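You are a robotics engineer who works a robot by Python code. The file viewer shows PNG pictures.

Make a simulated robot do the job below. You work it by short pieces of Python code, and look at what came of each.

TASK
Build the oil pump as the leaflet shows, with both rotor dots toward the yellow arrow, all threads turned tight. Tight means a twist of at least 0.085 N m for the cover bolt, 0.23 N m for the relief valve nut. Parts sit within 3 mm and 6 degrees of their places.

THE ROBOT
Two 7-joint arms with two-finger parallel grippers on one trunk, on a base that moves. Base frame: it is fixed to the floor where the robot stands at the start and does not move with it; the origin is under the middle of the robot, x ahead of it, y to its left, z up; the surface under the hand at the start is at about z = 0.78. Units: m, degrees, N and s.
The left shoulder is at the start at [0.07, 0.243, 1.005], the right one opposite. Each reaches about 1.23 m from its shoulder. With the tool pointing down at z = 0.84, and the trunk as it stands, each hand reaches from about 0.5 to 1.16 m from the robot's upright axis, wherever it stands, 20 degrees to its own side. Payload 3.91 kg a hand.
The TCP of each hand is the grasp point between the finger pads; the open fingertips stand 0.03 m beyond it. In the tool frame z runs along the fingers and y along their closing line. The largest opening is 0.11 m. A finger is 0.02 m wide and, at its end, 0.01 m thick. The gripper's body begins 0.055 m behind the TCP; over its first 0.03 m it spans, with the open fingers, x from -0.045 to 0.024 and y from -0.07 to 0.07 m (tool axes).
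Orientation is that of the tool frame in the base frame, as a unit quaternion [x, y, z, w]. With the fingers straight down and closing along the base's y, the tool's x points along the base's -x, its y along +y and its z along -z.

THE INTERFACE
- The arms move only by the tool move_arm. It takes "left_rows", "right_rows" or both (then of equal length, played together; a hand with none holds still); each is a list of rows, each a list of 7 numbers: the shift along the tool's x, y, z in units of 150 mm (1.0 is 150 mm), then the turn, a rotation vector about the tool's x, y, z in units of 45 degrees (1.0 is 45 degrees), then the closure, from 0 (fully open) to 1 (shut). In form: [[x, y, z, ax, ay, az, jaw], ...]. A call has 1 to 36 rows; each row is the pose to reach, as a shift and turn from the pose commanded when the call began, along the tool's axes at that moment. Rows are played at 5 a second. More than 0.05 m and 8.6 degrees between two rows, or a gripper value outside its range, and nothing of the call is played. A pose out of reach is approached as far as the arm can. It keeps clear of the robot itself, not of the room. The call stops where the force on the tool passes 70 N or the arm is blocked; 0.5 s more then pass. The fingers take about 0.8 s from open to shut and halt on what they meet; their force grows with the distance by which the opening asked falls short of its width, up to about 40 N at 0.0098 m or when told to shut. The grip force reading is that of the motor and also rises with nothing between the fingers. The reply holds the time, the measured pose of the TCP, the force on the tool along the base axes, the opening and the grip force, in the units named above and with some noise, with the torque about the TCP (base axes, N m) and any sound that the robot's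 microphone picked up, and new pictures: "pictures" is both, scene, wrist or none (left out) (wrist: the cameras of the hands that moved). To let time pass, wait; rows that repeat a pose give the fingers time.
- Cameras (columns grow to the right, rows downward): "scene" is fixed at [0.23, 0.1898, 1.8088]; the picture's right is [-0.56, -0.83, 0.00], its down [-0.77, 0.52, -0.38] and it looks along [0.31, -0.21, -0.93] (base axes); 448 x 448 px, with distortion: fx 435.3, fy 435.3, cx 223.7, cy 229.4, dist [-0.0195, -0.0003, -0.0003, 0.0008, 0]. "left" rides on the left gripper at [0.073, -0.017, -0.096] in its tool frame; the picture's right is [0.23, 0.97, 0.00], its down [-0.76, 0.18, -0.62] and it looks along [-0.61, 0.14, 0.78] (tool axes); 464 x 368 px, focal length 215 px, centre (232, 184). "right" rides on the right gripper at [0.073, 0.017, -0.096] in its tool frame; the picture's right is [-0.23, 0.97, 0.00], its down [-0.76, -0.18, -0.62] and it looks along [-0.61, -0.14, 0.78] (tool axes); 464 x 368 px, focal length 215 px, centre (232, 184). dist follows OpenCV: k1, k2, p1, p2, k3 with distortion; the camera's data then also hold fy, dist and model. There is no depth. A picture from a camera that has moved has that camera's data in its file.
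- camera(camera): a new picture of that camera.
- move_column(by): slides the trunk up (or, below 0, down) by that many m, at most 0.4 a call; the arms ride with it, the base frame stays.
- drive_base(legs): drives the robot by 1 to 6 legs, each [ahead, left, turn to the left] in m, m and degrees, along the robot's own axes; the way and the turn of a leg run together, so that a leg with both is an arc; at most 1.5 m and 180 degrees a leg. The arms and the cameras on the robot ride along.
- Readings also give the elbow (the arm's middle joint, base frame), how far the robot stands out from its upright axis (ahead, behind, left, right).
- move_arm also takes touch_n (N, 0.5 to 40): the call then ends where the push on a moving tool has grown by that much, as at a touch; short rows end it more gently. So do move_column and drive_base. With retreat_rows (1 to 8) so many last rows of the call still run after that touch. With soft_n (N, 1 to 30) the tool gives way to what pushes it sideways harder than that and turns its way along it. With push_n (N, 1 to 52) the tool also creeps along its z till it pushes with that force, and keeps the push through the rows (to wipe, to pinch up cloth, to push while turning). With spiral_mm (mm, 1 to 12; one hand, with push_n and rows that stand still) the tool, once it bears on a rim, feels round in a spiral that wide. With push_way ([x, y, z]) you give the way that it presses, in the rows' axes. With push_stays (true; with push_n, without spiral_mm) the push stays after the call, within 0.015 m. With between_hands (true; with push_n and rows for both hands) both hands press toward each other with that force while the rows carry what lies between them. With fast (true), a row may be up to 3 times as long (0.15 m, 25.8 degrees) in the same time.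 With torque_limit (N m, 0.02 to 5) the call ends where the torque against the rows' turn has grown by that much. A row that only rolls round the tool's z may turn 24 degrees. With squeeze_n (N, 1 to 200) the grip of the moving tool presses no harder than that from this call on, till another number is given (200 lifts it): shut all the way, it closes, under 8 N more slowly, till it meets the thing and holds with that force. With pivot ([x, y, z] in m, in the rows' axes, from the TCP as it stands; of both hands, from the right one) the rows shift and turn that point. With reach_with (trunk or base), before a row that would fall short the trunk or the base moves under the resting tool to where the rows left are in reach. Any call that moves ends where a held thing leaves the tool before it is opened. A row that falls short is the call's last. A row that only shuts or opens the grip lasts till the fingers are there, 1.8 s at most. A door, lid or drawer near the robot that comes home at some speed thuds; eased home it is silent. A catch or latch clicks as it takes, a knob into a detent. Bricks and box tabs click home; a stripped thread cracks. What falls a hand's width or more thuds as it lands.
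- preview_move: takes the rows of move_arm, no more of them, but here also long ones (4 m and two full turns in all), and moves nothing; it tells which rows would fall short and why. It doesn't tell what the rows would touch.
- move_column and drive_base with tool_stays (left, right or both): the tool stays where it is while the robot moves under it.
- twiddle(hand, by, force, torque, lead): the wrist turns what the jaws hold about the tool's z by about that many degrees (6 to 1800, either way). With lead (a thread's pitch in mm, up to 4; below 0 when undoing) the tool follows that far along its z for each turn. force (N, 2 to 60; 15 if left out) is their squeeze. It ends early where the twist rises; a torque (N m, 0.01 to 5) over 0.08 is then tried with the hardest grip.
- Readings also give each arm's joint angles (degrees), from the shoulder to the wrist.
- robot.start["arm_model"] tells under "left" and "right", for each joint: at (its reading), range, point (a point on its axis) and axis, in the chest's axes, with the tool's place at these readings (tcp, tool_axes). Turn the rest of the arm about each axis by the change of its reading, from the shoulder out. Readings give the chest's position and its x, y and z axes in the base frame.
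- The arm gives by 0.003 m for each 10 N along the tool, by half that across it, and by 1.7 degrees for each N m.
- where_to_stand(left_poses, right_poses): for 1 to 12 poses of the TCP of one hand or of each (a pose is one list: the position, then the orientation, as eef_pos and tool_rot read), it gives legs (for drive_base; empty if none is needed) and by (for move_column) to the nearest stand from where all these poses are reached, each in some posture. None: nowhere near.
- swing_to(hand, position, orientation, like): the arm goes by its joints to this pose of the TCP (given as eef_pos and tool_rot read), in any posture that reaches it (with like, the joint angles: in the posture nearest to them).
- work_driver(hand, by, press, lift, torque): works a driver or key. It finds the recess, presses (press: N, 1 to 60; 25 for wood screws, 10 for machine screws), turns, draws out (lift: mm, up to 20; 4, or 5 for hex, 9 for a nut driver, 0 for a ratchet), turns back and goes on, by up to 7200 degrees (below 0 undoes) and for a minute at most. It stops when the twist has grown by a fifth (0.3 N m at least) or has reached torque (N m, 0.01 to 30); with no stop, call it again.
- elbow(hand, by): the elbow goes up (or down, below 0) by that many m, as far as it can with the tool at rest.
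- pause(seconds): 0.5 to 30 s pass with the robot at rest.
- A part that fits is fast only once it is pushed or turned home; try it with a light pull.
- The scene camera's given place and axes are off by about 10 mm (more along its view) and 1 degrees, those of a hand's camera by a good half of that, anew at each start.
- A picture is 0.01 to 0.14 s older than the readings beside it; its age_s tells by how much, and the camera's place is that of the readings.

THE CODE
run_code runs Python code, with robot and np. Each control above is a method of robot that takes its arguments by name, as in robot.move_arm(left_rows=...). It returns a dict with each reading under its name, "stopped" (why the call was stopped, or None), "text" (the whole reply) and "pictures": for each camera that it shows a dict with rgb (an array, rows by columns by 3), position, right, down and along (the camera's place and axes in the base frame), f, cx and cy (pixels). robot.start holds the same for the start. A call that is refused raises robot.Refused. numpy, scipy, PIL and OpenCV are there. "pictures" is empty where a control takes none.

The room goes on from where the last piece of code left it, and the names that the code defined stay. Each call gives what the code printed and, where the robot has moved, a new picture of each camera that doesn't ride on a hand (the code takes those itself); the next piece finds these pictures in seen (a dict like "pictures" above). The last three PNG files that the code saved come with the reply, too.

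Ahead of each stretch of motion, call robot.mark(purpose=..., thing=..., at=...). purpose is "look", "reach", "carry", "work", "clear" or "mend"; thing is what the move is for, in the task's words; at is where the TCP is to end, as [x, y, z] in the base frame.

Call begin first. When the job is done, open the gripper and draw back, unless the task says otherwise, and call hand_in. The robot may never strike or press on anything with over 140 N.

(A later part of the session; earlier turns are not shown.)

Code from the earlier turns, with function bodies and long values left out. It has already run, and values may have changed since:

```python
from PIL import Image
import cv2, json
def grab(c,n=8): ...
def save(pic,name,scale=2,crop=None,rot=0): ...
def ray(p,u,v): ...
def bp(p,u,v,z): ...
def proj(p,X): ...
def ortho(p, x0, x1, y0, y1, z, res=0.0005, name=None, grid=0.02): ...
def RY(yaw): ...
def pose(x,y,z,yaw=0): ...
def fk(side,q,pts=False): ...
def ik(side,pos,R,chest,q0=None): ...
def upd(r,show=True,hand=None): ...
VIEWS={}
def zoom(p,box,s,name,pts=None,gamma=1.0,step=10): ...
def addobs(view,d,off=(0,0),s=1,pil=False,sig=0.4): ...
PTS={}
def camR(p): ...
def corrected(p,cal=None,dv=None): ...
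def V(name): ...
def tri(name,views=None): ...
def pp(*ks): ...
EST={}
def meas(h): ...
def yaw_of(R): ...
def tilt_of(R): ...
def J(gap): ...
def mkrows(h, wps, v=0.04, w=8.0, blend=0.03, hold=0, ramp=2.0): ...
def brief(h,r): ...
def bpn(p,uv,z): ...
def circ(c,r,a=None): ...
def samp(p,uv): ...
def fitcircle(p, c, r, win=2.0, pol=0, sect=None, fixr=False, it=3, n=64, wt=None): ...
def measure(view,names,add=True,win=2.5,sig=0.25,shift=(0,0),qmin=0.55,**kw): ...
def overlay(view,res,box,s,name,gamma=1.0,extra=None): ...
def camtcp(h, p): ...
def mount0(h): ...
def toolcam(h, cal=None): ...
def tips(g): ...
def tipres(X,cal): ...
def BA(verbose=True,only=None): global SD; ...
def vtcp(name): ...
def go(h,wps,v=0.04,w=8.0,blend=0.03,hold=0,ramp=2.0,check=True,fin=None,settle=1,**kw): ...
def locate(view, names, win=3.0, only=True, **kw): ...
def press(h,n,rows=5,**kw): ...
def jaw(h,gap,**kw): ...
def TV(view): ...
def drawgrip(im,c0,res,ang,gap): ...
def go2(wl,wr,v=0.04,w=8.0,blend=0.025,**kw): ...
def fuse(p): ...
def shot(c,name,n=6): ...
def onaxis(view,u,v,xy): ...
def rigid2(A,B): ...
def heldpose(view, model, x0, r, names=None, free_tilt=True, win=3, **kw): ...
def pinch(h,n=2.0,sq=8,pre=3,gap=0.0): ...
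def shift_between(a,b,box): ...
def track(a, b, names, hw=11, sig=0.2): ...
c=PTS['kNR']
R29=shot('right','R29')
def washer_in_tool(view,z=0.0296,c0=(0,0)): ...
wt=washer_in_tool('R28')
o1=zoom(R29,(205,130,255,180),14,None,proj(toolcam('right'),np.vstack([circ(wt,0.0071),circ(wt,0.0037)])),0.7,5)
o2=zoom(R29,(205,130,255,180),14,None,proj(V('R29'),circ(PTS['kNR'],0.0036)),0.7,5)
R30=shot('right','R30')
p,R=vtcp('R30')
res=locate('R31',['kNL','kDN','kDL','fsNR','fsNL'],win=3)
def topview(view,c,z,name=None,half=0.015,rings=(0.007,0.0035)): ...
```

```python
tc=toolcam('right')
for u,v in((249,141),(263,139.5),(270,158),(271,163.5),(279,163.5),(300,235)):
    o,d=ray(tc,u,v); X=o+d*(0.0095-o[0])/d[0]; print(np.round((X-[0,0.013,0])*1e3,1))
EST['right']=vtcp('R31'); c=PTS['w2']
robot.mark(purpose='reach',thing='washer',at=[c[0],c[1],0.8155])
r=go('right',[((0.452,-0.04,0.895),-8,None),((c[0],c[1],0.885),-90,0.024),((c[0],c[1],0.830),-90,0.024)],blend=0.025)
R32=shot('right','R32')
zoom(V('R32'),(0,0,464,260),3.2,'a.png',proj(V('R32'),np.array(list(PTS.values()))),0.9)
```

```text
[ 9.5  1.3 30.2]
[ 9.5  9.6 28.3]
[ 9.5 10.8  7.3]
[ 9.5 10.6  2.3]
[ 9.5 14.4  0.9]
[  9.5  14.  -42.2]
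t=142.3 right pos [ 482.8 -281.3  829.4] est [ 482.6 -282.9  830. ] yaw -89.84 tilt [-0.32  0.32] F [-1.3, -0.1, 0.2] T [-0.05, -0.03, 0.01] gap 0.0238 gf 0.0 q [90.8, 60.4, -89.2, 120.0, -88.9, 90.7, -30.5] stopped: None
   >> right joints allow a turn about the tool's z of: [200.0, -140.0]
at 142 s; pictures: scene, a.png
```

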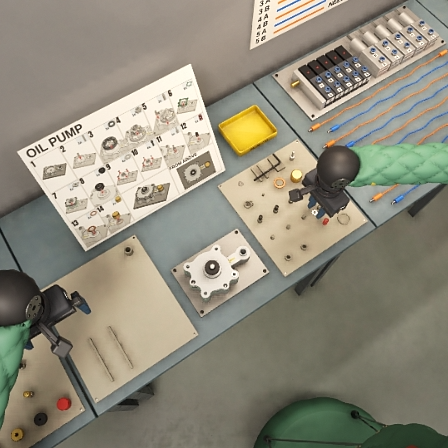

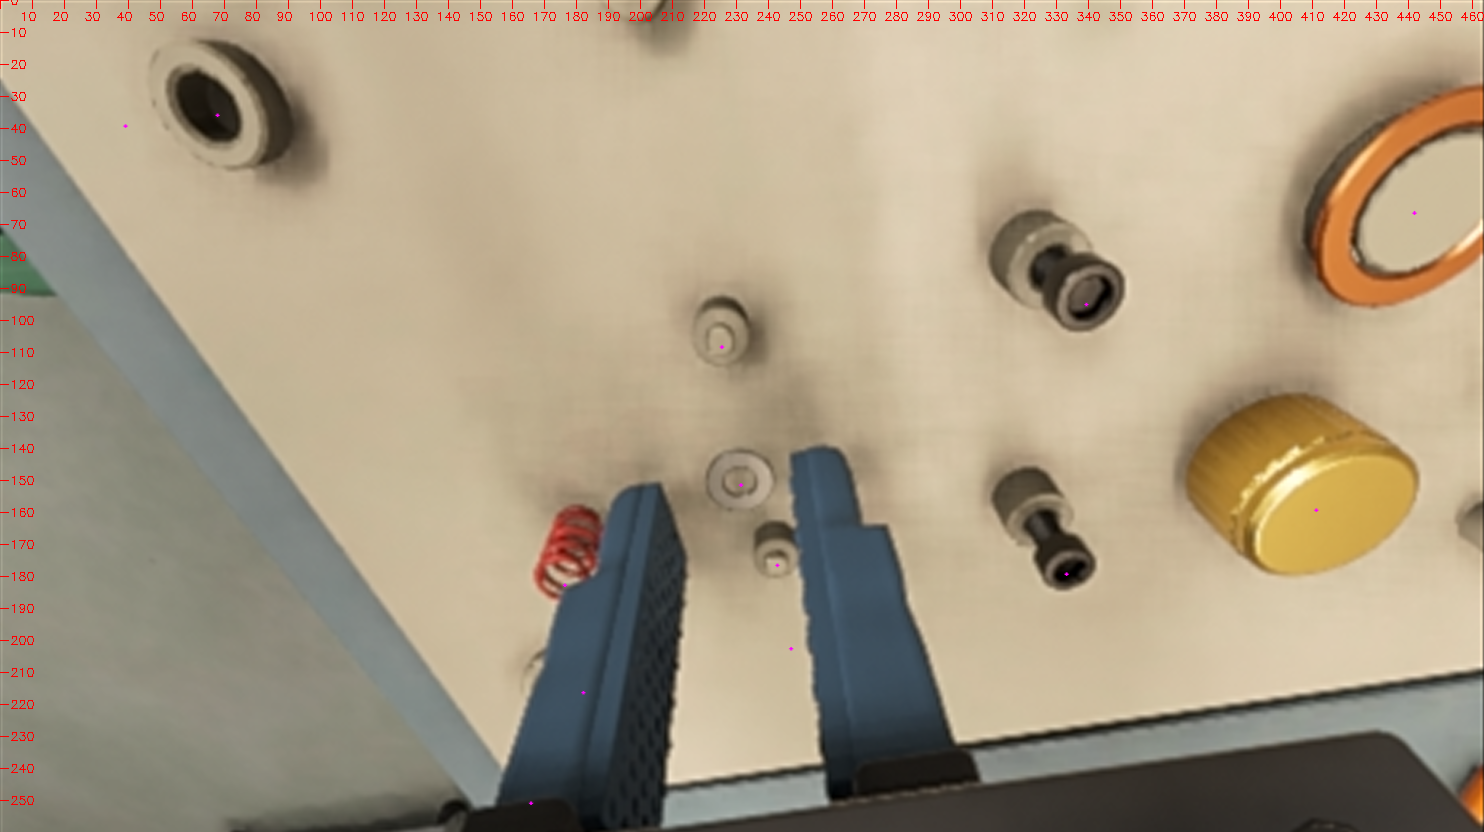

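```python
addobs('R32',dict(dh2=(205,104),pegW3=(719,339),w2=(740,480),pegW4=(777,563),b3=(1090,296),b4=(1070,571),nut=(1327,509)),(0,0),3.2,sig=0.45)
BA(only=['R32']); pp('w2','pegW4','nut','b3','b4'); p,R=vtcp('R32'); print(p,yaw_of(R),tilt_of(R))
EST['right']=(p,R); c=PTS['w2']
r=go('right',[((c[0],c[1]+0.0003,0.820),-90,0.0205),((c[0],c[1]+0.0003,0.8135),-90,0.0205)],v=0.003,ramp=1,blend=0.001,touch_n=2.0,squeeze_n=8)
z=meas('right')[0][2]
if z<0.818:
    r=pinch('right',2.0,8,pre=1)
    R33=shot('right','R33')
    zoom(R33,(200,130,262,185),12,'a.png',None,0.6,5)
```

```text
cost obs 143.6 (n 982) extra 22.6 prior 52.0
scene [ 2.61 -7.91  0.98 -0.14  0.73 -0.24] +- [2.46 2.9  0.92 0.16 0.13 0.05]
left [-6.72 -0.9  -6.1  -0.57 -0.41 -0.04] +- [0.19 0.37 0.5  0.07 0.06 0.04]
right [ 1.55 -4.72  7.28 -0.33 -0.1   0.39] +- [0.14 0.35 0.48 0.06 0.05 0.04]
R32 7 rms 0.24 worst pegW3 [0.32 0.37] [-0.1  -1.14 -0.68 -0.02  0.01 -0.01]
w2 [ 482.7 -282.8  786.1] [0.3 0.3 0.6]
pegW4 [ 487.  -299.8  794.4] [0.3 0.3 0.6]
nut [ 591.7 -303.7  804.8] [0.6 0.5 0.9]
b3 [ 541.9 -249.9  813.5] [0.3 0.2 0.6]
b4 [ 542.  -300.3  813.5] [0.4 0.5 0.6]
[ 0.4822 -0.2821  0.8283] -89.92403789896255 [-0.3432  0.3329]
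t=144.1 right pos [ 483.4 -282.5  815.8] est [ 483.4 -282.5  815.8] yaw -90.08 tilt [ 0.16 -0.16] F [1.2, -0.5, 0.9] T [0.01, -0.03, 0.0] gap 0.021 gf 0.0 q [89.9, 60.4, -89.6, 120.3, -90.5, 90.0, -30.3] stopped: stopped in row 6 (right hand): the force on the tool changed by as much as was asked; the commanded pose now lies on the row's line, as far along as the tool got
   >> right joints allow a turn about the tool's z of: [200.0, -140.0]
   >> stopped in row 6 (right hand): the force on the tool changed by as much as was asked; the commanded pose now lies on the row's line, as far along as the tool got
t=146.3 right pos [ 483.8 -282.5  815.8] est [ 483.8 -282.5  815.8] yaw -89.92 tilt [ 0.16 -0.32] F [0.8, -0.9, 0.8] T [-0.01, -0.01, 0.0] gap 0.0135 gf 7.4 q [89.9, 60.3, -89.6, 120.2, -90.7, 90.2, -30.2] stopped: None
   >> right joints allow a turn about the tool's z of: [200.0, -140.0]
at 146 s; pictures: scene, a.png
```

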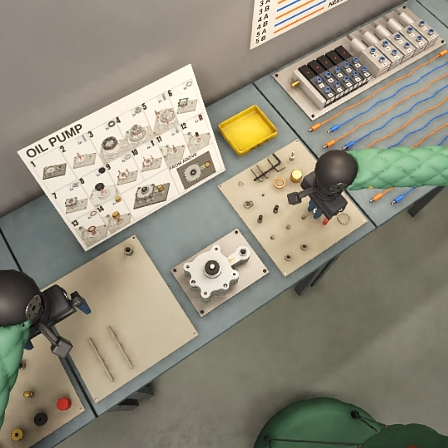

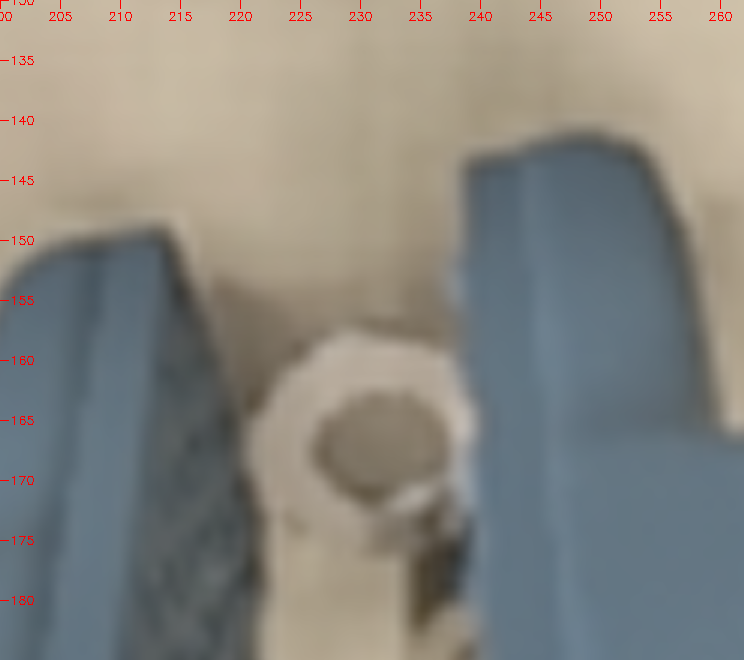

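```python
p=np.array([0.4828,-0.2826,0.8150]); EST['right']=(p,meas('right')[1])
robot.mark(purpose='carry',thing='washer',at=[0.4502,0.0806,0.8675])
r=go('right',[((p[0],p[1],0.838),-90,None)],v=0.008,ramp=2)
R34=shot('right','R34')
g=fitcircle(TV('R34'),[-0.0065,0,0.0296],0.0035,win=2.5); print(g['c'],g['r'],g['q'])
zoom(R34,(200,130,262,190),14,'a.png',proj(toolcam('right'),np.vstack([circ(g['c'],0.007),circ(g['c'],0.0035)])),0.7,5)
zoom(V('R34'),(0,0,464,260),3.2,'b.png',proj(V('R34'),np.array(list(PTS.values()))),0.9)
```

```text
t=147.7 right pos [ 483.6 -282.2  839.2] est [ 482.8 -282.6  838. ] yaw -90.00 tilt [-0.16  0.  ] F [-0.4, -0.4, -0.2] T [0.0, -0.02, -0.02] gap 0.0135 gf 8.6 q [91.0, 60.4, -88.3, 120.0, -88.6, 91.8, -30.4] stopped: None
   >> right joints allow a turn about the tool's z of: [200.0, -140.0]
[-0.006   0.0003  0.0296] 0.0034283472471319048 0.6875
at 148 s; pictures: scene, a.png, b.png
```

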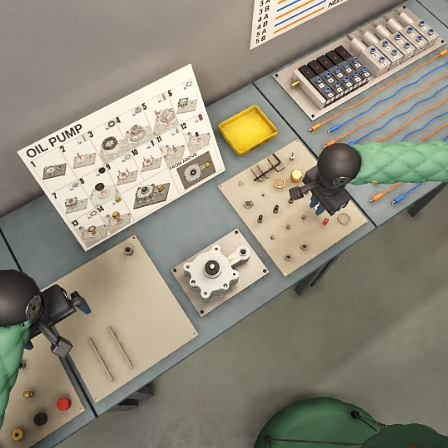

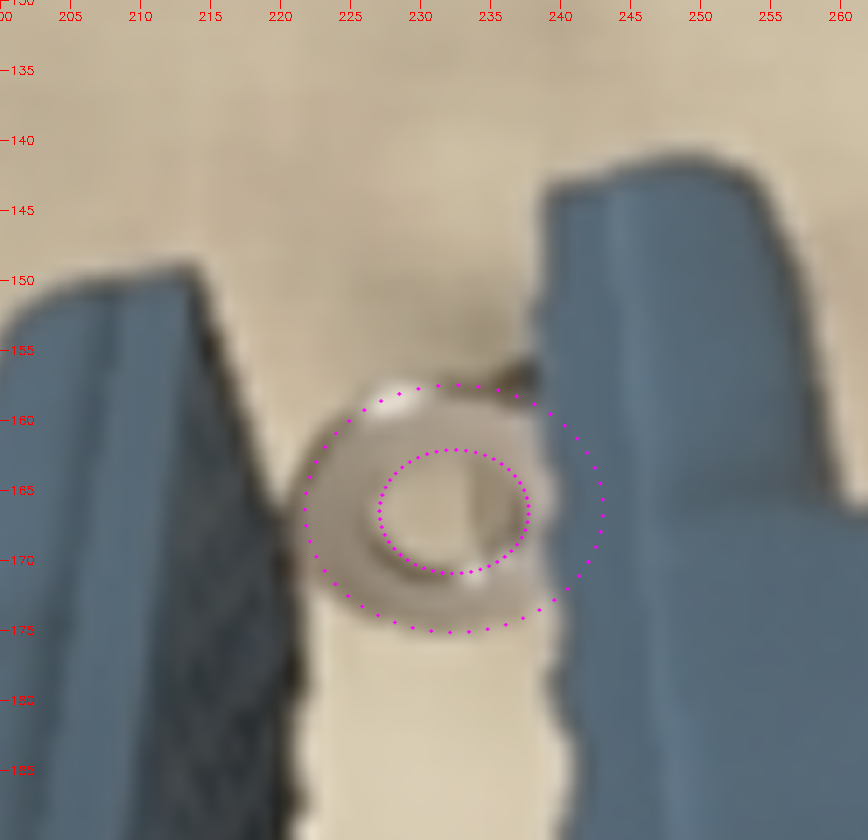

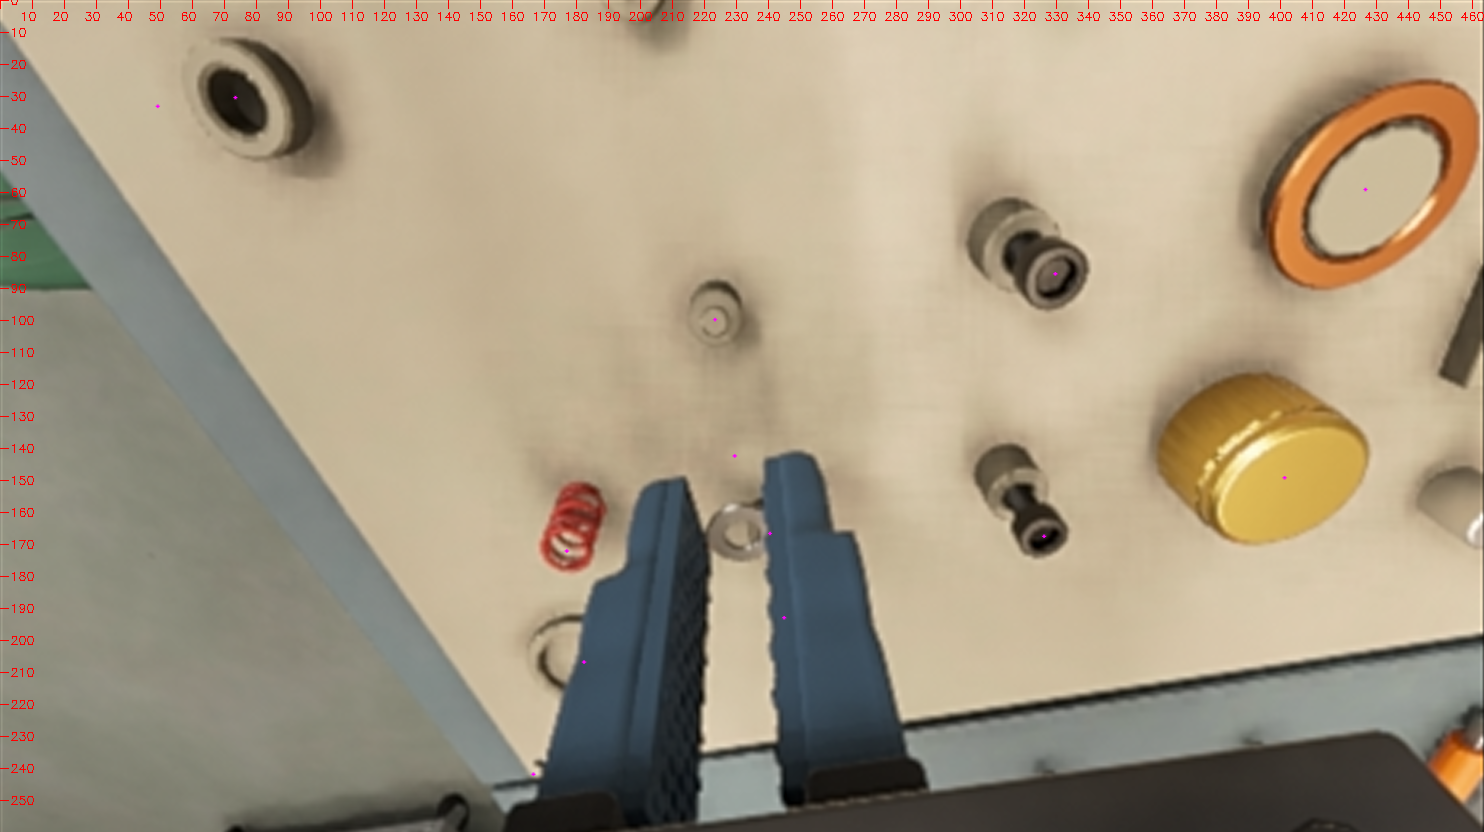

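```python
c=PTS['kNL']; wt2=np.array([-0.0061,0.0,0.03])
r=go('right',[((0.475,-0.25,0.895),-90,None),((0.445,-0.05,0.905),-90,None),((c[0],c[1]+0.0061,0.90),-90,None),((c[0],c[1]+0.0061,0.873),-90,None)],v=0.035,blend=0.02)
R35=shot('right','R35')
zoom(V('R35'),(100,40,400,260),5,'a.png',proj(V('R35'),np.array(list(PTS.values()))),0.8)
```

```text
t=151.7 right pos [452.6  80.  875.3] est [450.3  80.8 873. ] yaw -90.00 tilt [0.16 0.16] F [0.0, -0.8, -0.7] T [-0.01, 0.03, -0.03] gap 0.0135 gf 8.5 q [94.5, 23.1, -88.0, 112.7, -85.3, 91.5, -0.4] stopped: None
   >> right joints allow a turn about the tool's z of: [170.0, -170.0]
at 152 s; pictures: scene, a.png
```

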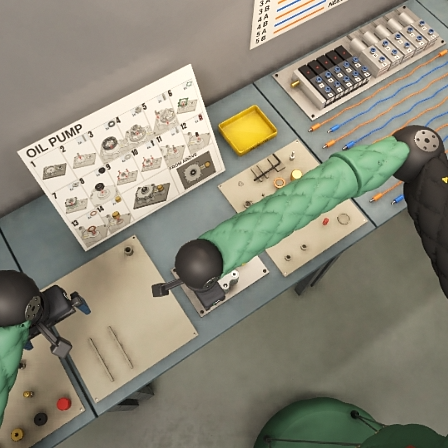

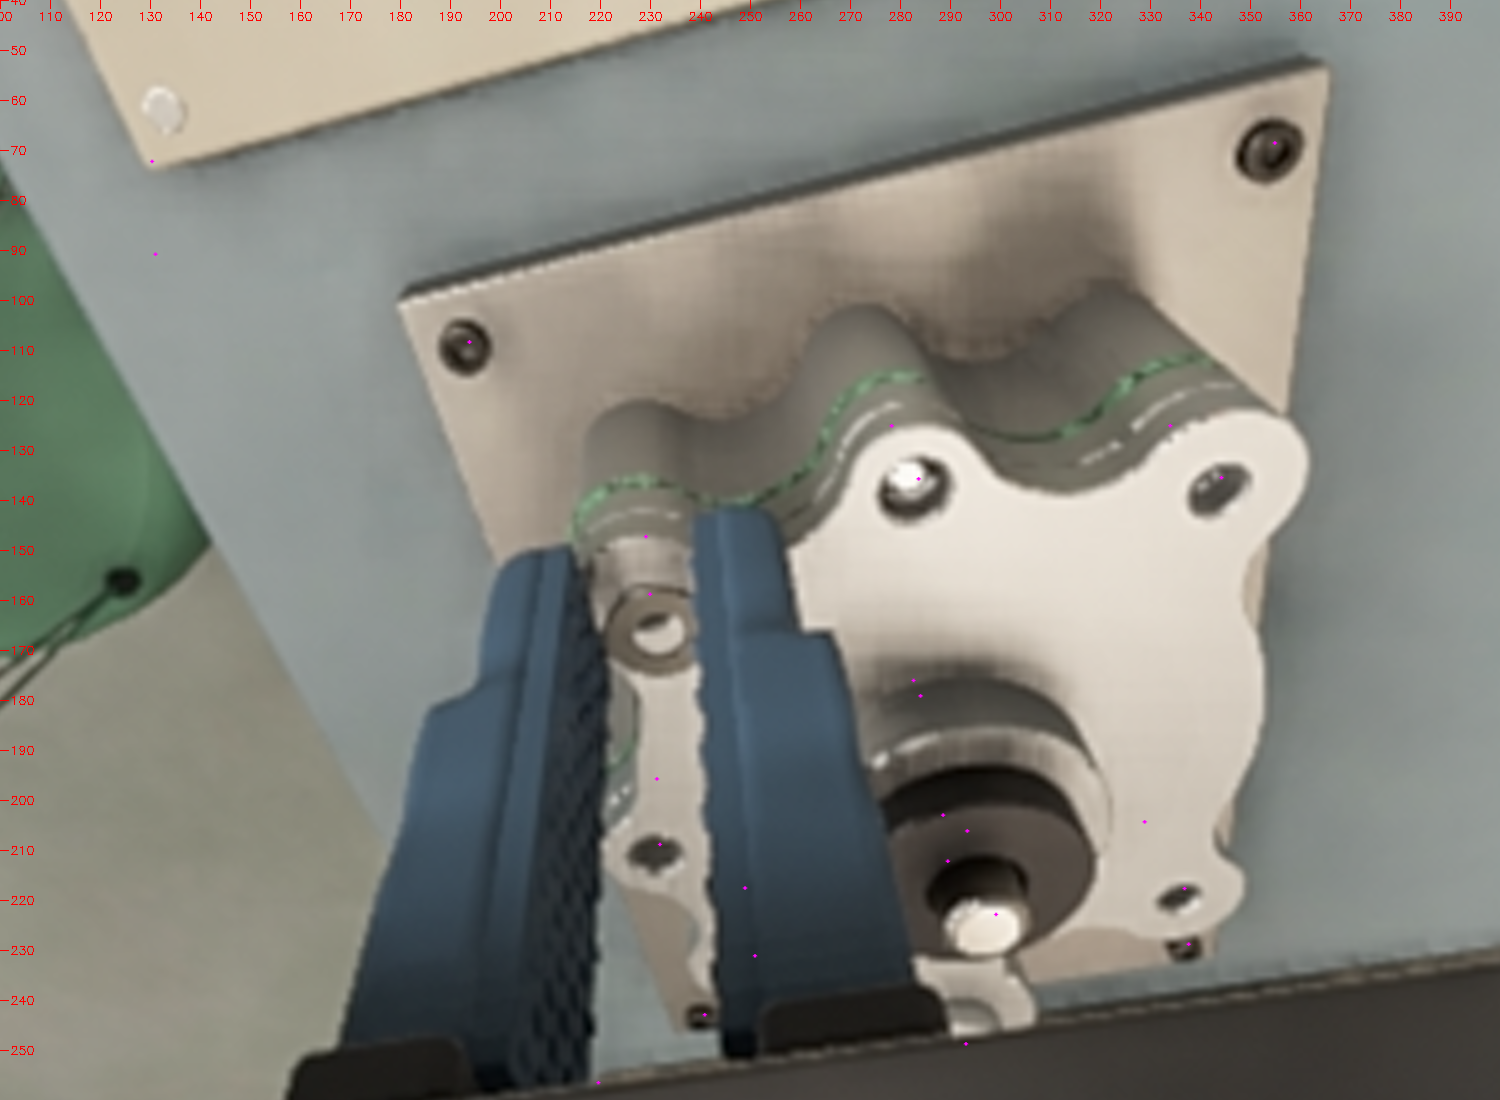

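```python
addobs('R35',dict(fsNL=(465,347),fsFL=(1270,151),kDL=(914,489),kFL=(1219,490),kFR=(1180,898),kDN=(654,854),tL_NR=(149,168)),(100,40),5,sig=0.4)
BA(False); measure('R35',['fsNL','fsFL','kFL'],win=1.5); BA(only=['R35']); pp('kNL','hNL')
p,R=vtcp('R35'); print(p,yaw_of(R),tilt_of(R)); c=PTS['kNL']
g=fitcircle(TV('R35'),[-0.0061,0,0.0296],0.007,win=2,sect=[(100,230)],fixr=True); print(g['c'])
d=(R.apply(wt2)+p-c)*1e3; print('washer - hole',d)
EST['right']=(p,R); t=np.array([c[0]-0.0001,c[1]+0.0061])
r=go('right',[((t[0],t[1],0.8705),-90,None),((t[0],t[1],0.8645),-90,None)],v=0.002,ramp=1,blend=0.0005,touch_n=1.5)
R36=shot('right','R36')
res=locate('R36',['fsNL','fsFL','kFL','kDL','kFR'],win=3)
p,R=vtcp('R36'); print('washer - hole',(R.apply(wt2)+p-PTS['kNL'])*1e3)
zoom(R36,(205,138,255,188),14,'b.png',proj(V('R36'),circ(PTS['kNL'],0.0036)),0.7,5)
```

```text
fsNL      c [426.66 100.78 791.72] r 4.38 dpx [-0.27 -0.27] q 0.86 mad 0.14 
fsFL      c [548.23 100.42 791.72] r 4.56 dpx [-0.46  0.07] q 0.59 mad 0.30 
kFL       c [526.15  73.93 836.04] r 3.92 dpx [0.19 0.33] q 0.70 mad 0.11 
cost obs 147.6 (n 996) extra 22.1 prior 54.0
scene [ 2.63 -8.08  1.01 -0.15  0.73 -0.24] +- [2.46 2.9  0.92 0.16 0.13 0.05]
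left [-6.72 -0.88 -6.17 -0.56 -0.41 -0.03] +- [0.19 0.37 0.5  0.07 0.05 0.04]
right [ 1.52 -4.67  7.25 -0.31 -0.09  0.39] +- [0.14 0.35 0.48 0.05 0.05 0.04]
R35 7 rms 0.25 worst kDN [ 0.21 -0.23] [ 0.65  0.55 -0.76  0.03 -0.02  0.05]
kNL [450.1  74.6 836. ] [0.2 0.2 0.6]
hNL [449.5  74.7 819.1] [0.2 0.1 0.6]
[0.4524 0.0811 0.8746] -89.98548117314746 [0.1642 0.2167]
[-0.0059 -0.0003  0.0296]
washer - hole [2.3141 0.5239 8.5568]
t=153.7 right pos [449.8  79.1 867.8] est [449.8  79.1 867.8] yaw -90.00 tilt [0.16 0.16] F [-0.3, -0.2, 1.9] T [-0.01, -0.02, 0.03] gap 0.0136 gf 7.7 q [94.1, 23.2, -88.3, 113.0, -85.9, 91.2, -0.2] stopped: stopped in row 7 (right hand): the force on the tool changed by as much as was asked; the commanded pose now lies on the row's line, as far along as the tool got
   >> right joints allow a turn about the tool's z of: [170.0, -170.0]
   >> stopped in row 7 (right hand): the force on the tool changed by as much as was asked; the commanded pose now lies on the row's line, as far along as the tool got
fsNL      c [426.67 100.51 791.79] r 4.38 dpx [-0.05  0.04] q 0.84 mad 0.13 
fsFL      c [548.49 100.23 791.8 ] r 4.63 dpx [0.04 0.23] q 0.55 mad 0.30 REJ
kFL       c [525.89  74.23 836.07] r 3.44 dpx [-0.17 -0.03] q 0.70 mad 0.16 
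kDL       c [487.88  83.43 836.06] r 4.51 dpx [ 0.04 -0.06] q 0.66 mad 0.18 
kFR       c [525.89  -5.76 836.09] r 3.13 dpx [-0.15  0.06] q 0.83 mad 0.18 
cost obs 148.3 (n 1004) extra 22.4 prior 55.9
scene [ 2.68 -8.09  0.98 -0.15  0.72 -0.25] +- [2.46 2.9  0.92 0.16 0.13 0.05]
left [-6.73 -0.86 -6.25 -0.56 -0.41 -0.03] +- [0.19 0.37 0.49 0.07 0.05 0.04]
right [ 1.51 -4.65  7.16 -0.3  -0.08  0.39] +- [0.14 0.35 0.48 0.05 0.05 0.04]
R36 4 rms 0.10 worst kFR [ 0.11 -0.08] [ 1.26  0.34  0.47  0.01 -0.04  0.03]
vision tcp [451.02  79.37 867.39] yaw -89.95 tilt [0.17 0.2 ]  minus est [ 1.22  0.27 -0.41]
washer - hole [ 1.0477 -1.1905  1.3142]
at 154 s; pictures: scene, b.png
```

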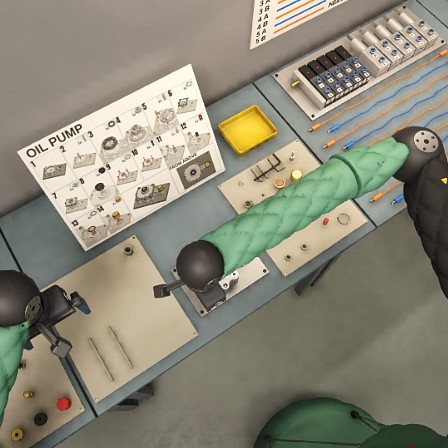

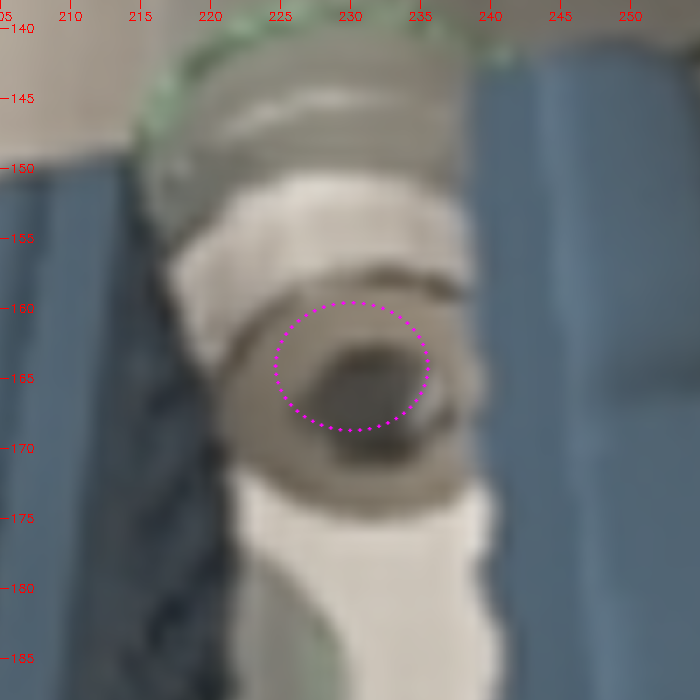

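```python
EST['right']=(p,R)
r=go('right',[(p+[-0.00105,0.0012,0.0003],None,None)],v=0.001,ramp=0,hold=1)
R37=shot('right','R37')
res=locate('R37',['fsNL','fsFL','kFL','kDL','kFR'],win=3)
p,R=vtcp('R37'); print('washer - hole',(R.apply(wt2)+p-PTS['kNL'])*1e3)
zoom(R37,(205,138,255,188),14,'b.png',proj(V('R37'),circ(PTS['kNL'],0.0036)),0.7,5)
```

```text
t=154.3 right pos [449.4  80.7 868.1] est [450.   80.6 867.7] yaw -90.00 tilt [0.16 0.16] F [-0.5, -0.1, -0.2] T [0.02, 0.0, -0.01] gap 0.0135 gf 8.1 q [94.1, 23.2, -88.3, 113.1, -85.9, 91.3, 0.0] stopped: None
   >> right joints allow a turn about the tool's z of: [170.0, -170.0]
fsNL      c [426.75 100.48 791.8 ] r 4.35 dpx [0.08 0.06] q 0.97 mad 0.16 
fsFL      c [548.49 100.52 791.8 ] r 4.66 dpx [ 0.09 -0.16] q 0.58 mad 0.23 
kFL       c [526.06  73.92 836.16] r 3.93 dpx [0.12 0.15] q 0.75 mad 0.11 
kDL       c [487.79  83.49 836.13] r 4.57 dpx [-0.05 -0.13] q 0.78 mad 0.11 
kFR       c [525.39  -5.82 836.18] r 3.18 dpx [-0.47  0.11] q 0.75 mad 0.23 
cost obs 151.3 (n 1014) extra 22.5 prior 56.0
scene [ 2.73 -8.05  0.94 -0.15  0.72 -0.25] +- [2.46 2.9  0.92 0.16 0.13 0.05]
left [-6.73 -0.87 -6.26 -0.56 -0.41 -0.03] +- [0.19 0.37 0.49 0.07 0.05 0.04]
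right [ 1.51 -4.66  7.15 -0.31 -0.08  0.38] +- [0.14 0.34 0.48 0.05 0.05 0.04]
R37 5 rms 0.25 worst kFR [ 0.46 -0.1 ] [ 0.36 -0.25 -0.3  -0.01  0.01  0.04]
vision tcp [449.36  80.47 867.28] yaw -89.96 tilt [0.2  0.19]  minus est [-0.61 -0.1  -0.41]
washer - hole [-0.5651 -0.1015  1.167 ]
at 154 s; pictures: scene, b.png
```

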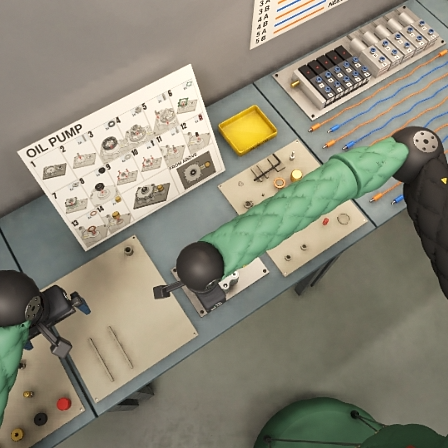

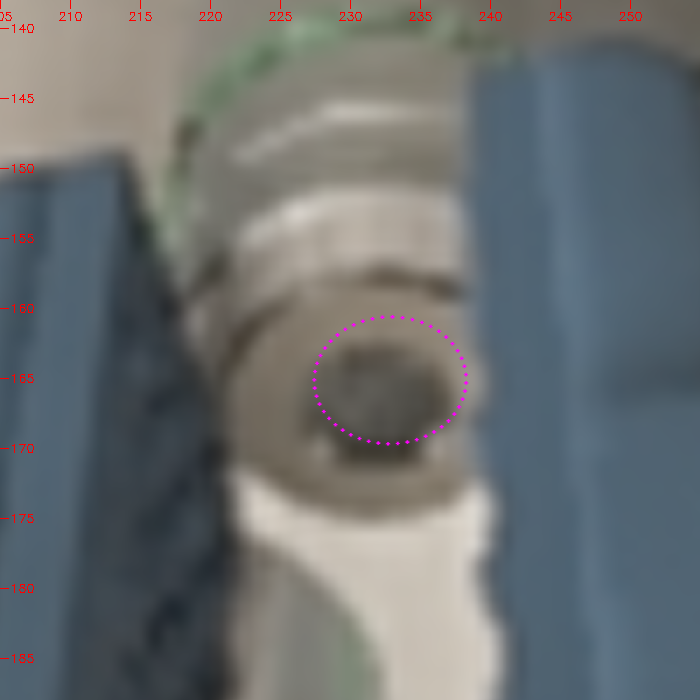

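```python
EST['right']=(p,R)
robot.mark(purpose='clear',thing='washer',at=[p[0],p[1],0.895])
r=go('right',[(p,None,0.022)],v=0.004,ramp=0,hold=1)
r=go('right',[((p[0],p[1],0.895),-90,None)],v=0.014)
R38=shot('right','R38')
res=locate('R38',['fsNL','fsFL','kFL','kDL','kFR'],win=3)
topview('R38',PTS['kNL'],0.8380,'b.png')
EST['right']=vtcp('R38'); c=PTS['w3']; pp('w3')
robot.mark(purpose='reach',thing='washer',at=[c[0],c[1],0.8155])
r=go('right',[((0.47,0.055,0.925),-82,None),((c[0],c[1],0.90),0,0.024),((c[0],c[1],0.830),0,0.024)],blend=0.025)
R39=shot('right','R39')
zoom(V('R39'),(0,0,464,260),3.2,'a.png',proj(V('R39'),np.array(list(PTS.values()))),0.9)
```

```text
t=155.3 right pos [449.   81.2 867.7] est [449.4  80.5 867.3] yaw -90.00 tilt [0.16 0.16] F [0.0, 0.6, -0.5] T [-0.03, 0.04, -0.01] gap 0.0214 gf 0.0 q [94.1, 23.1, -88.3, 113.1, -85.9, 91.3, 0.0] stopped: None
   >> right joints allow a turn about the tool's z of: [170.0, -170.0]
t=156.6 right pos [449.4  81.6 894.9] est [449.4  80.5 895. ] yaw -90.08 tilt [-0.16 -0.32] F [-0.5, -0.3, 0.0] T [0.03, -0.01, 0.03] gap 0.0214 gf 0.2 q [95.6, 22.8, -86.9, 112.5, -83.4, 93.1, -0.1] stopped: None
   >> right joints allow a turn about the tool's z of: [170.0, -170.0]
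fsNL      c [426.72 100.62 791.79] r 4.33 dpx [ 0.02 -0.08] q 1.00 mad 0.10 
fsFL      c [548.52 100.37 791.8 ] r 4.50 dpx [0.12 0.05] q 0.55 mad 0.31 REJ
kFL       c [525.86  74.24 836.14] r 3.58 dpx [-0.08 -0.15] q 0.80 mad 0.20 
kDL       c [487.82  83.45 836.1 ] r 4.55 dpx [ 0.03 -0.05] q 0.89 mad 0.09 
kFR       c [525.69  -5.84 836.16] r 3.09 dpx [-0.03  0.07] q 0.86 mad 0.16 
cost obs 151.7 (n 1022) extra 22.7 prior 56.8
scene [ 2.69 -8.01  0.93 -0.14  0.72 -0.25] +- [2.46 2.9  0.92 0.16 0.13 0.05]
left [-6.73 -0.87 -6.27 -0.56 -0.41 -0.03] +- [0.19 0.37 0.49 0.07 0.05 0.04]
right [ 1.51 -4.66  7.13 -0.31 -0.08  0.38] +- [0.14 0.34 0.47 0.05 0.05 0.04]
R38 4 rms 0.10 worst kFL [0.11 0.09] [ 0.6  -0.4   0.66 -0.01 -0.02  0.02]
vision tcp [448.94  81.12 895.42] yaw -90.00 tilt [-0.24 -0.29]  minus est [-0.41  0.65  0.42]
w3 [ 657.8 -171.1  786.2] [0.6 0.4 0.6]
t=160.1 right pos [ 656.5 -171.9  829.3] est [ 657.8 -171.1  830. ] yaw -0.46 tilt [-0.23 -0.11] F [0.2, 0.9, 0.2] T [0.02, 0.0, -0.01] gap 0.0238 gf 0.0 q [88.8, 39.7, -86.5, 94.9, -91.0, 92.6, -124.6] stopped: None
   >> right joints allow a turn about the tool's z of: [290.0, -40.0]
at 160 s; pictures: scene, b.png, a.png
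```

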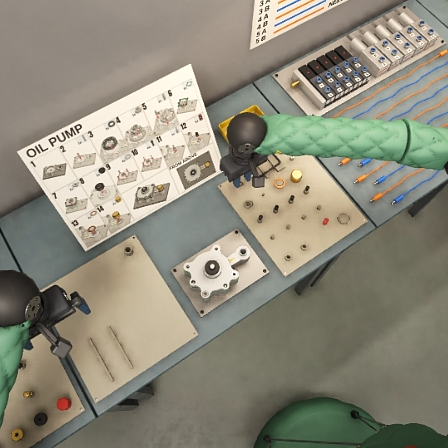

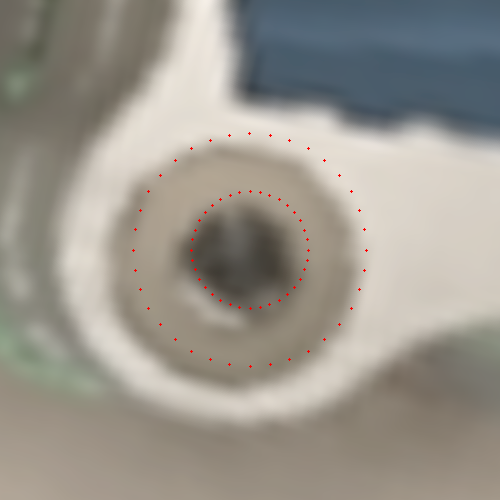

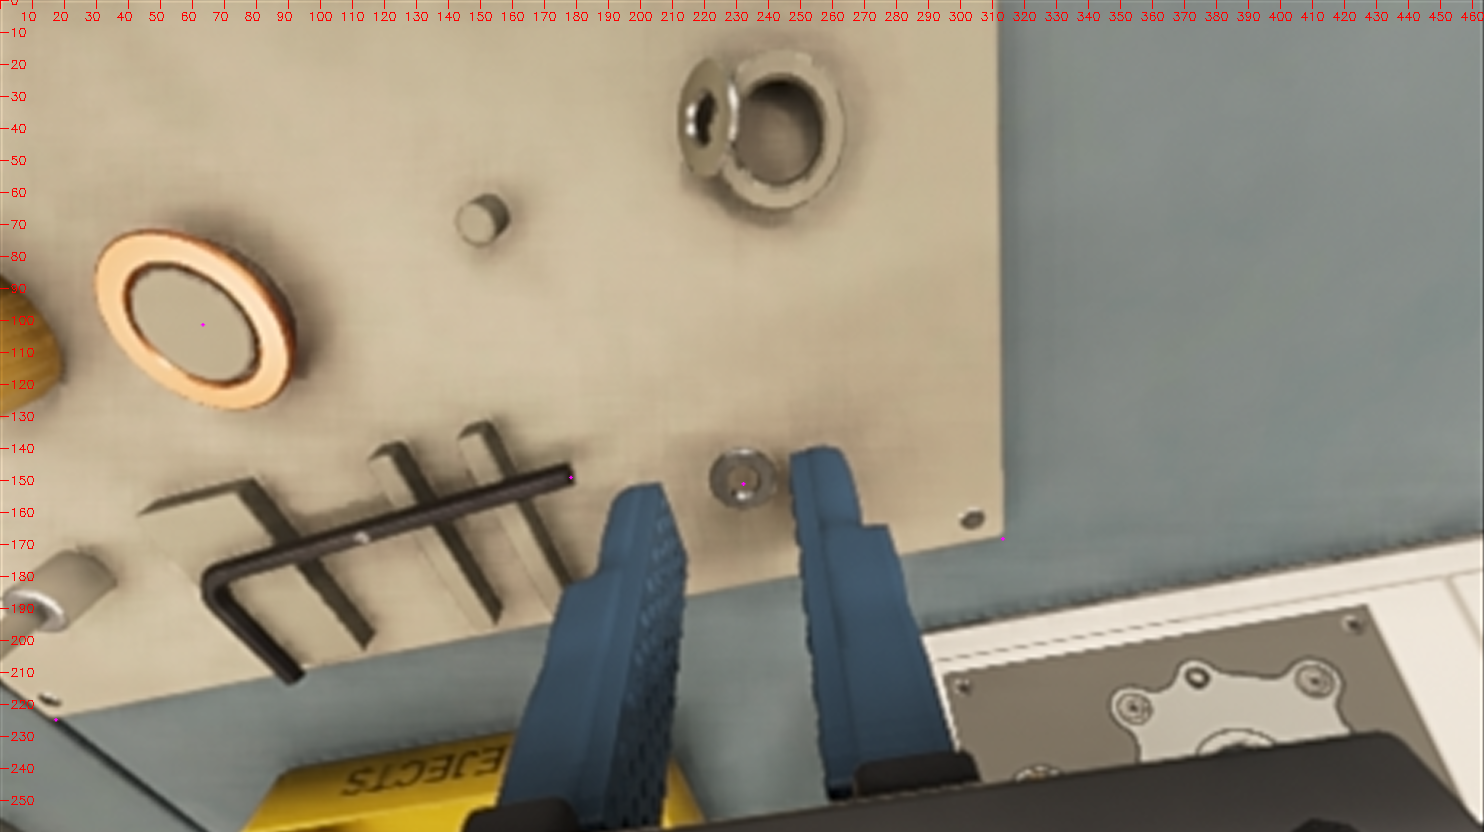

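```python
addobs('R39',dict(w3=(744,478),tR_FL=(1004,533),tR_FR=(55,717),keyEnd=(572,474),cu=(198,326),ringP=(779,131),pegS=(476,224)),(0,0),3.2,sig=0.45)
addobs('R9',dict(pegS=(551,1140)),(310,115),10,sig=0.4)
addobs('R34',dict(dh2=(236,100),pegW3=(714,322),b3=(1056,275),b4=(1044,537),nut=(1286,477),cu=(1368,190),spring=(566,553)),(0,0),3.2,sig=0.45)
addobs('S1',dict(ringP=(289,624)),(215,135),9,sig=0.35); addobs('R22',dict(ringP=(211,968)),(80,20),5,sig=0.5); addobs('R23',dict(ringP=(243,928)),(60,30),4.6,sig=0.5)
BA(only=['R39','R34','R22','R23']); pp('w3','ringP','pegS','cu','nut','tR_FL'); p,R=vtcp('R39'); print(p,yaw_of(R),tilt_of(R))
ims=[]
for v in('R39','R9','R10','R19','R22','R5'):
    u=proj(V(v),PTS['ringP']-[0,0.005,0])[0]; d=np.linalg.norm(V(v)['position']-PTS['ringP']); hw=0.02/d*215*(1.5 if v=='R39' else 1.2)
    ims.append(zoom(VIEWS[v],(u[0]-hw,u[1]-hw,u[0]+hw,u[1]+hw),250/hw,None,None,0.8,10)[:498,:498])
Image.fromarray(np.vstack([np.hstack(ims[:3]),np.hstack(ims[3:])])).save('a.png')
```

```text
cost obs 161.1 (n 1058) extra 22.6 prior 57.5
scene [ 1.73 -9.23  0.96 -0.21  0.77 -0.26] +- [2.44 2.84 0.91 0.15 0.13 0.05]
left [-6.75 -0.84 -6.24 -0.54 -0.4  -0.03] +- [0.19 0.37 0.49 0.07 0.05 0.04]
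right [ 1.48 -4.64  7.13 -0.3  -0.07  0.38] +- [0.14 0.34 0.47 0.05 0.04 0.04]
R22 8 rms 0.23 worst ringP [0.38 0.37] [ 0.25  0.37  0.72  0.01 -0.03  0.  ]
R23 7 rms 0.36 worst ringP [0.78 0.04] [-0.28 -0.35  0.33  0.05 -0.03  0.03]
R39 7 rms 0.40 worst cu [ 0.37 -0.69] [ 0.09 -0.15  0.14  0.01 -0.03 -0.02]
R34 7 rms 0.25 worst pegW3 [ 0.18 -0.33] [-0.09  0.11 -0.26  0.01 -0.01 -0.05]
w3 [ 657.  -170.9  786.3] [0.5 0.3 0.6]
ringP [ 596.7 -150.6  790.8] [0.4 0.3 0.9]
pegS [ 597.  -200.3  794.5] [0.4 0.4 0.8]
cu [ 599.8 -255.3  793.8] [0.4 0.4 0.8]
nut [ 591.5 -303.3  805.2] [0.5 0.5 0.9]
tR_FL [ 686.5 -115.9  784.7] [0.5 0.4 0.6]
[ 0.6559 -0.1723  0.8293] -0.4457912765601462 [-0.1919 -0.1128]
at 160 s; pictures: a.png
```

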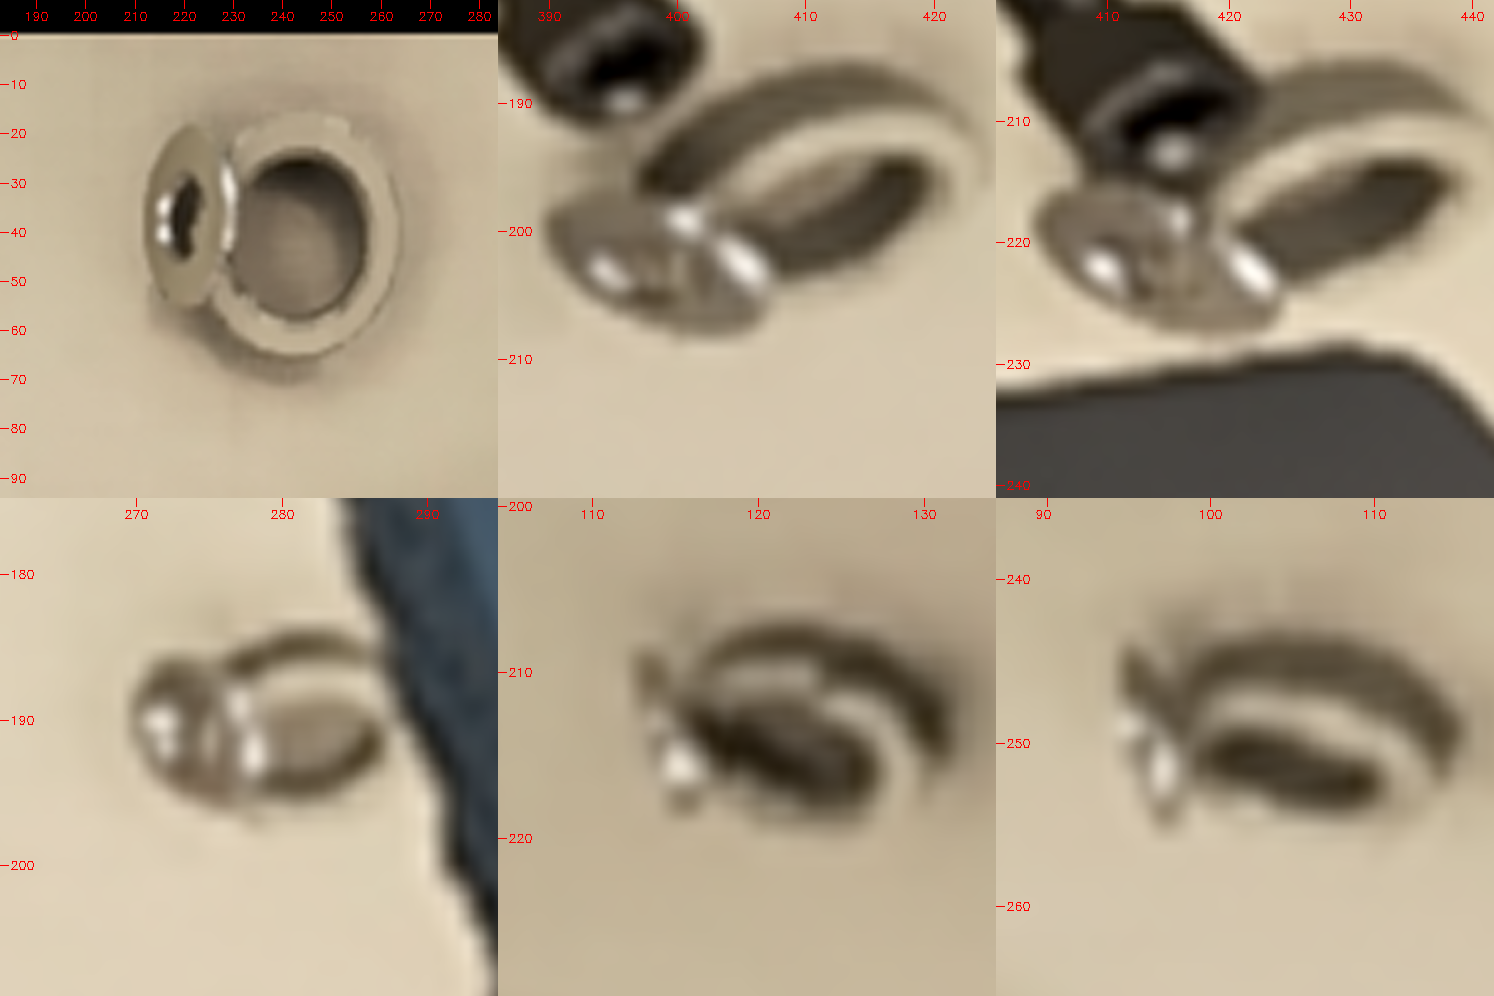

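```python
EST['right']=(p,R); c=PTS['w3']
r=go('right',[((c[0],c[1],0.820),0,0.0205),((c[0],c[1],0.8135),0,0.0205)],v=0.003,ramp=1,blend=0.001,touch_n=2.0,squeeze_n=8)
z=meas('right')[0][2]
R40=shot('right','R40')
if z<0.818:
    r=pinch('right',2.0,8,pre=1)
    R41=shot('right','R41')
    Image.fromarray(np.hstack([zoom(VIEWS[v],(200,130,262,185),12,None,None,0.6,5) for v in('R40','R41')])).save('a.png')
```

```text
t=162.2 right pos [ 658.3 -170.9  815.9] est [ 658.3 -170.9  815.9] yaw 0.11 tilt [-0.    0.11] F [-0.5, 0.0, 2.1] T [-0.01, -0.03, -0.02] gap 0.0206 gf 0.1 q [88.0, 39.6, -86.7, 94.6, -91.7, 91.7, -125.2] stopped: stopped in row 7 (right hand): the force on the tool changed by as much as was asked; the commanded pose now lies on the row's line, as far along as the tool got
   >> right joints allow a turn about the tool's z of: [300.0, -40.0]
   >> stopped in row 7 (right hand): the force on the tool changed by as much as was asked; the commanded pose now lies on the row's line, as far along as the tool got
t=164.3 right pos [ 658.3 -170.   815.3] est [ 658.3 -170.   815.3] yaw 0.23 tilt [0.11 0.  ] F [-0.3, -0.3, 1.3] T [-0.01, 0.0, 0.02] gap 0.0138 gf 5.1 q [88.0, 39.6, -86.7, 94.8, -91.9, 91.7, -125.1] stopped: None
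   >> right joints allow a turn about the tool's z of: [300.0, -40.0]
at 164 s; pictures: scene, a.png
```

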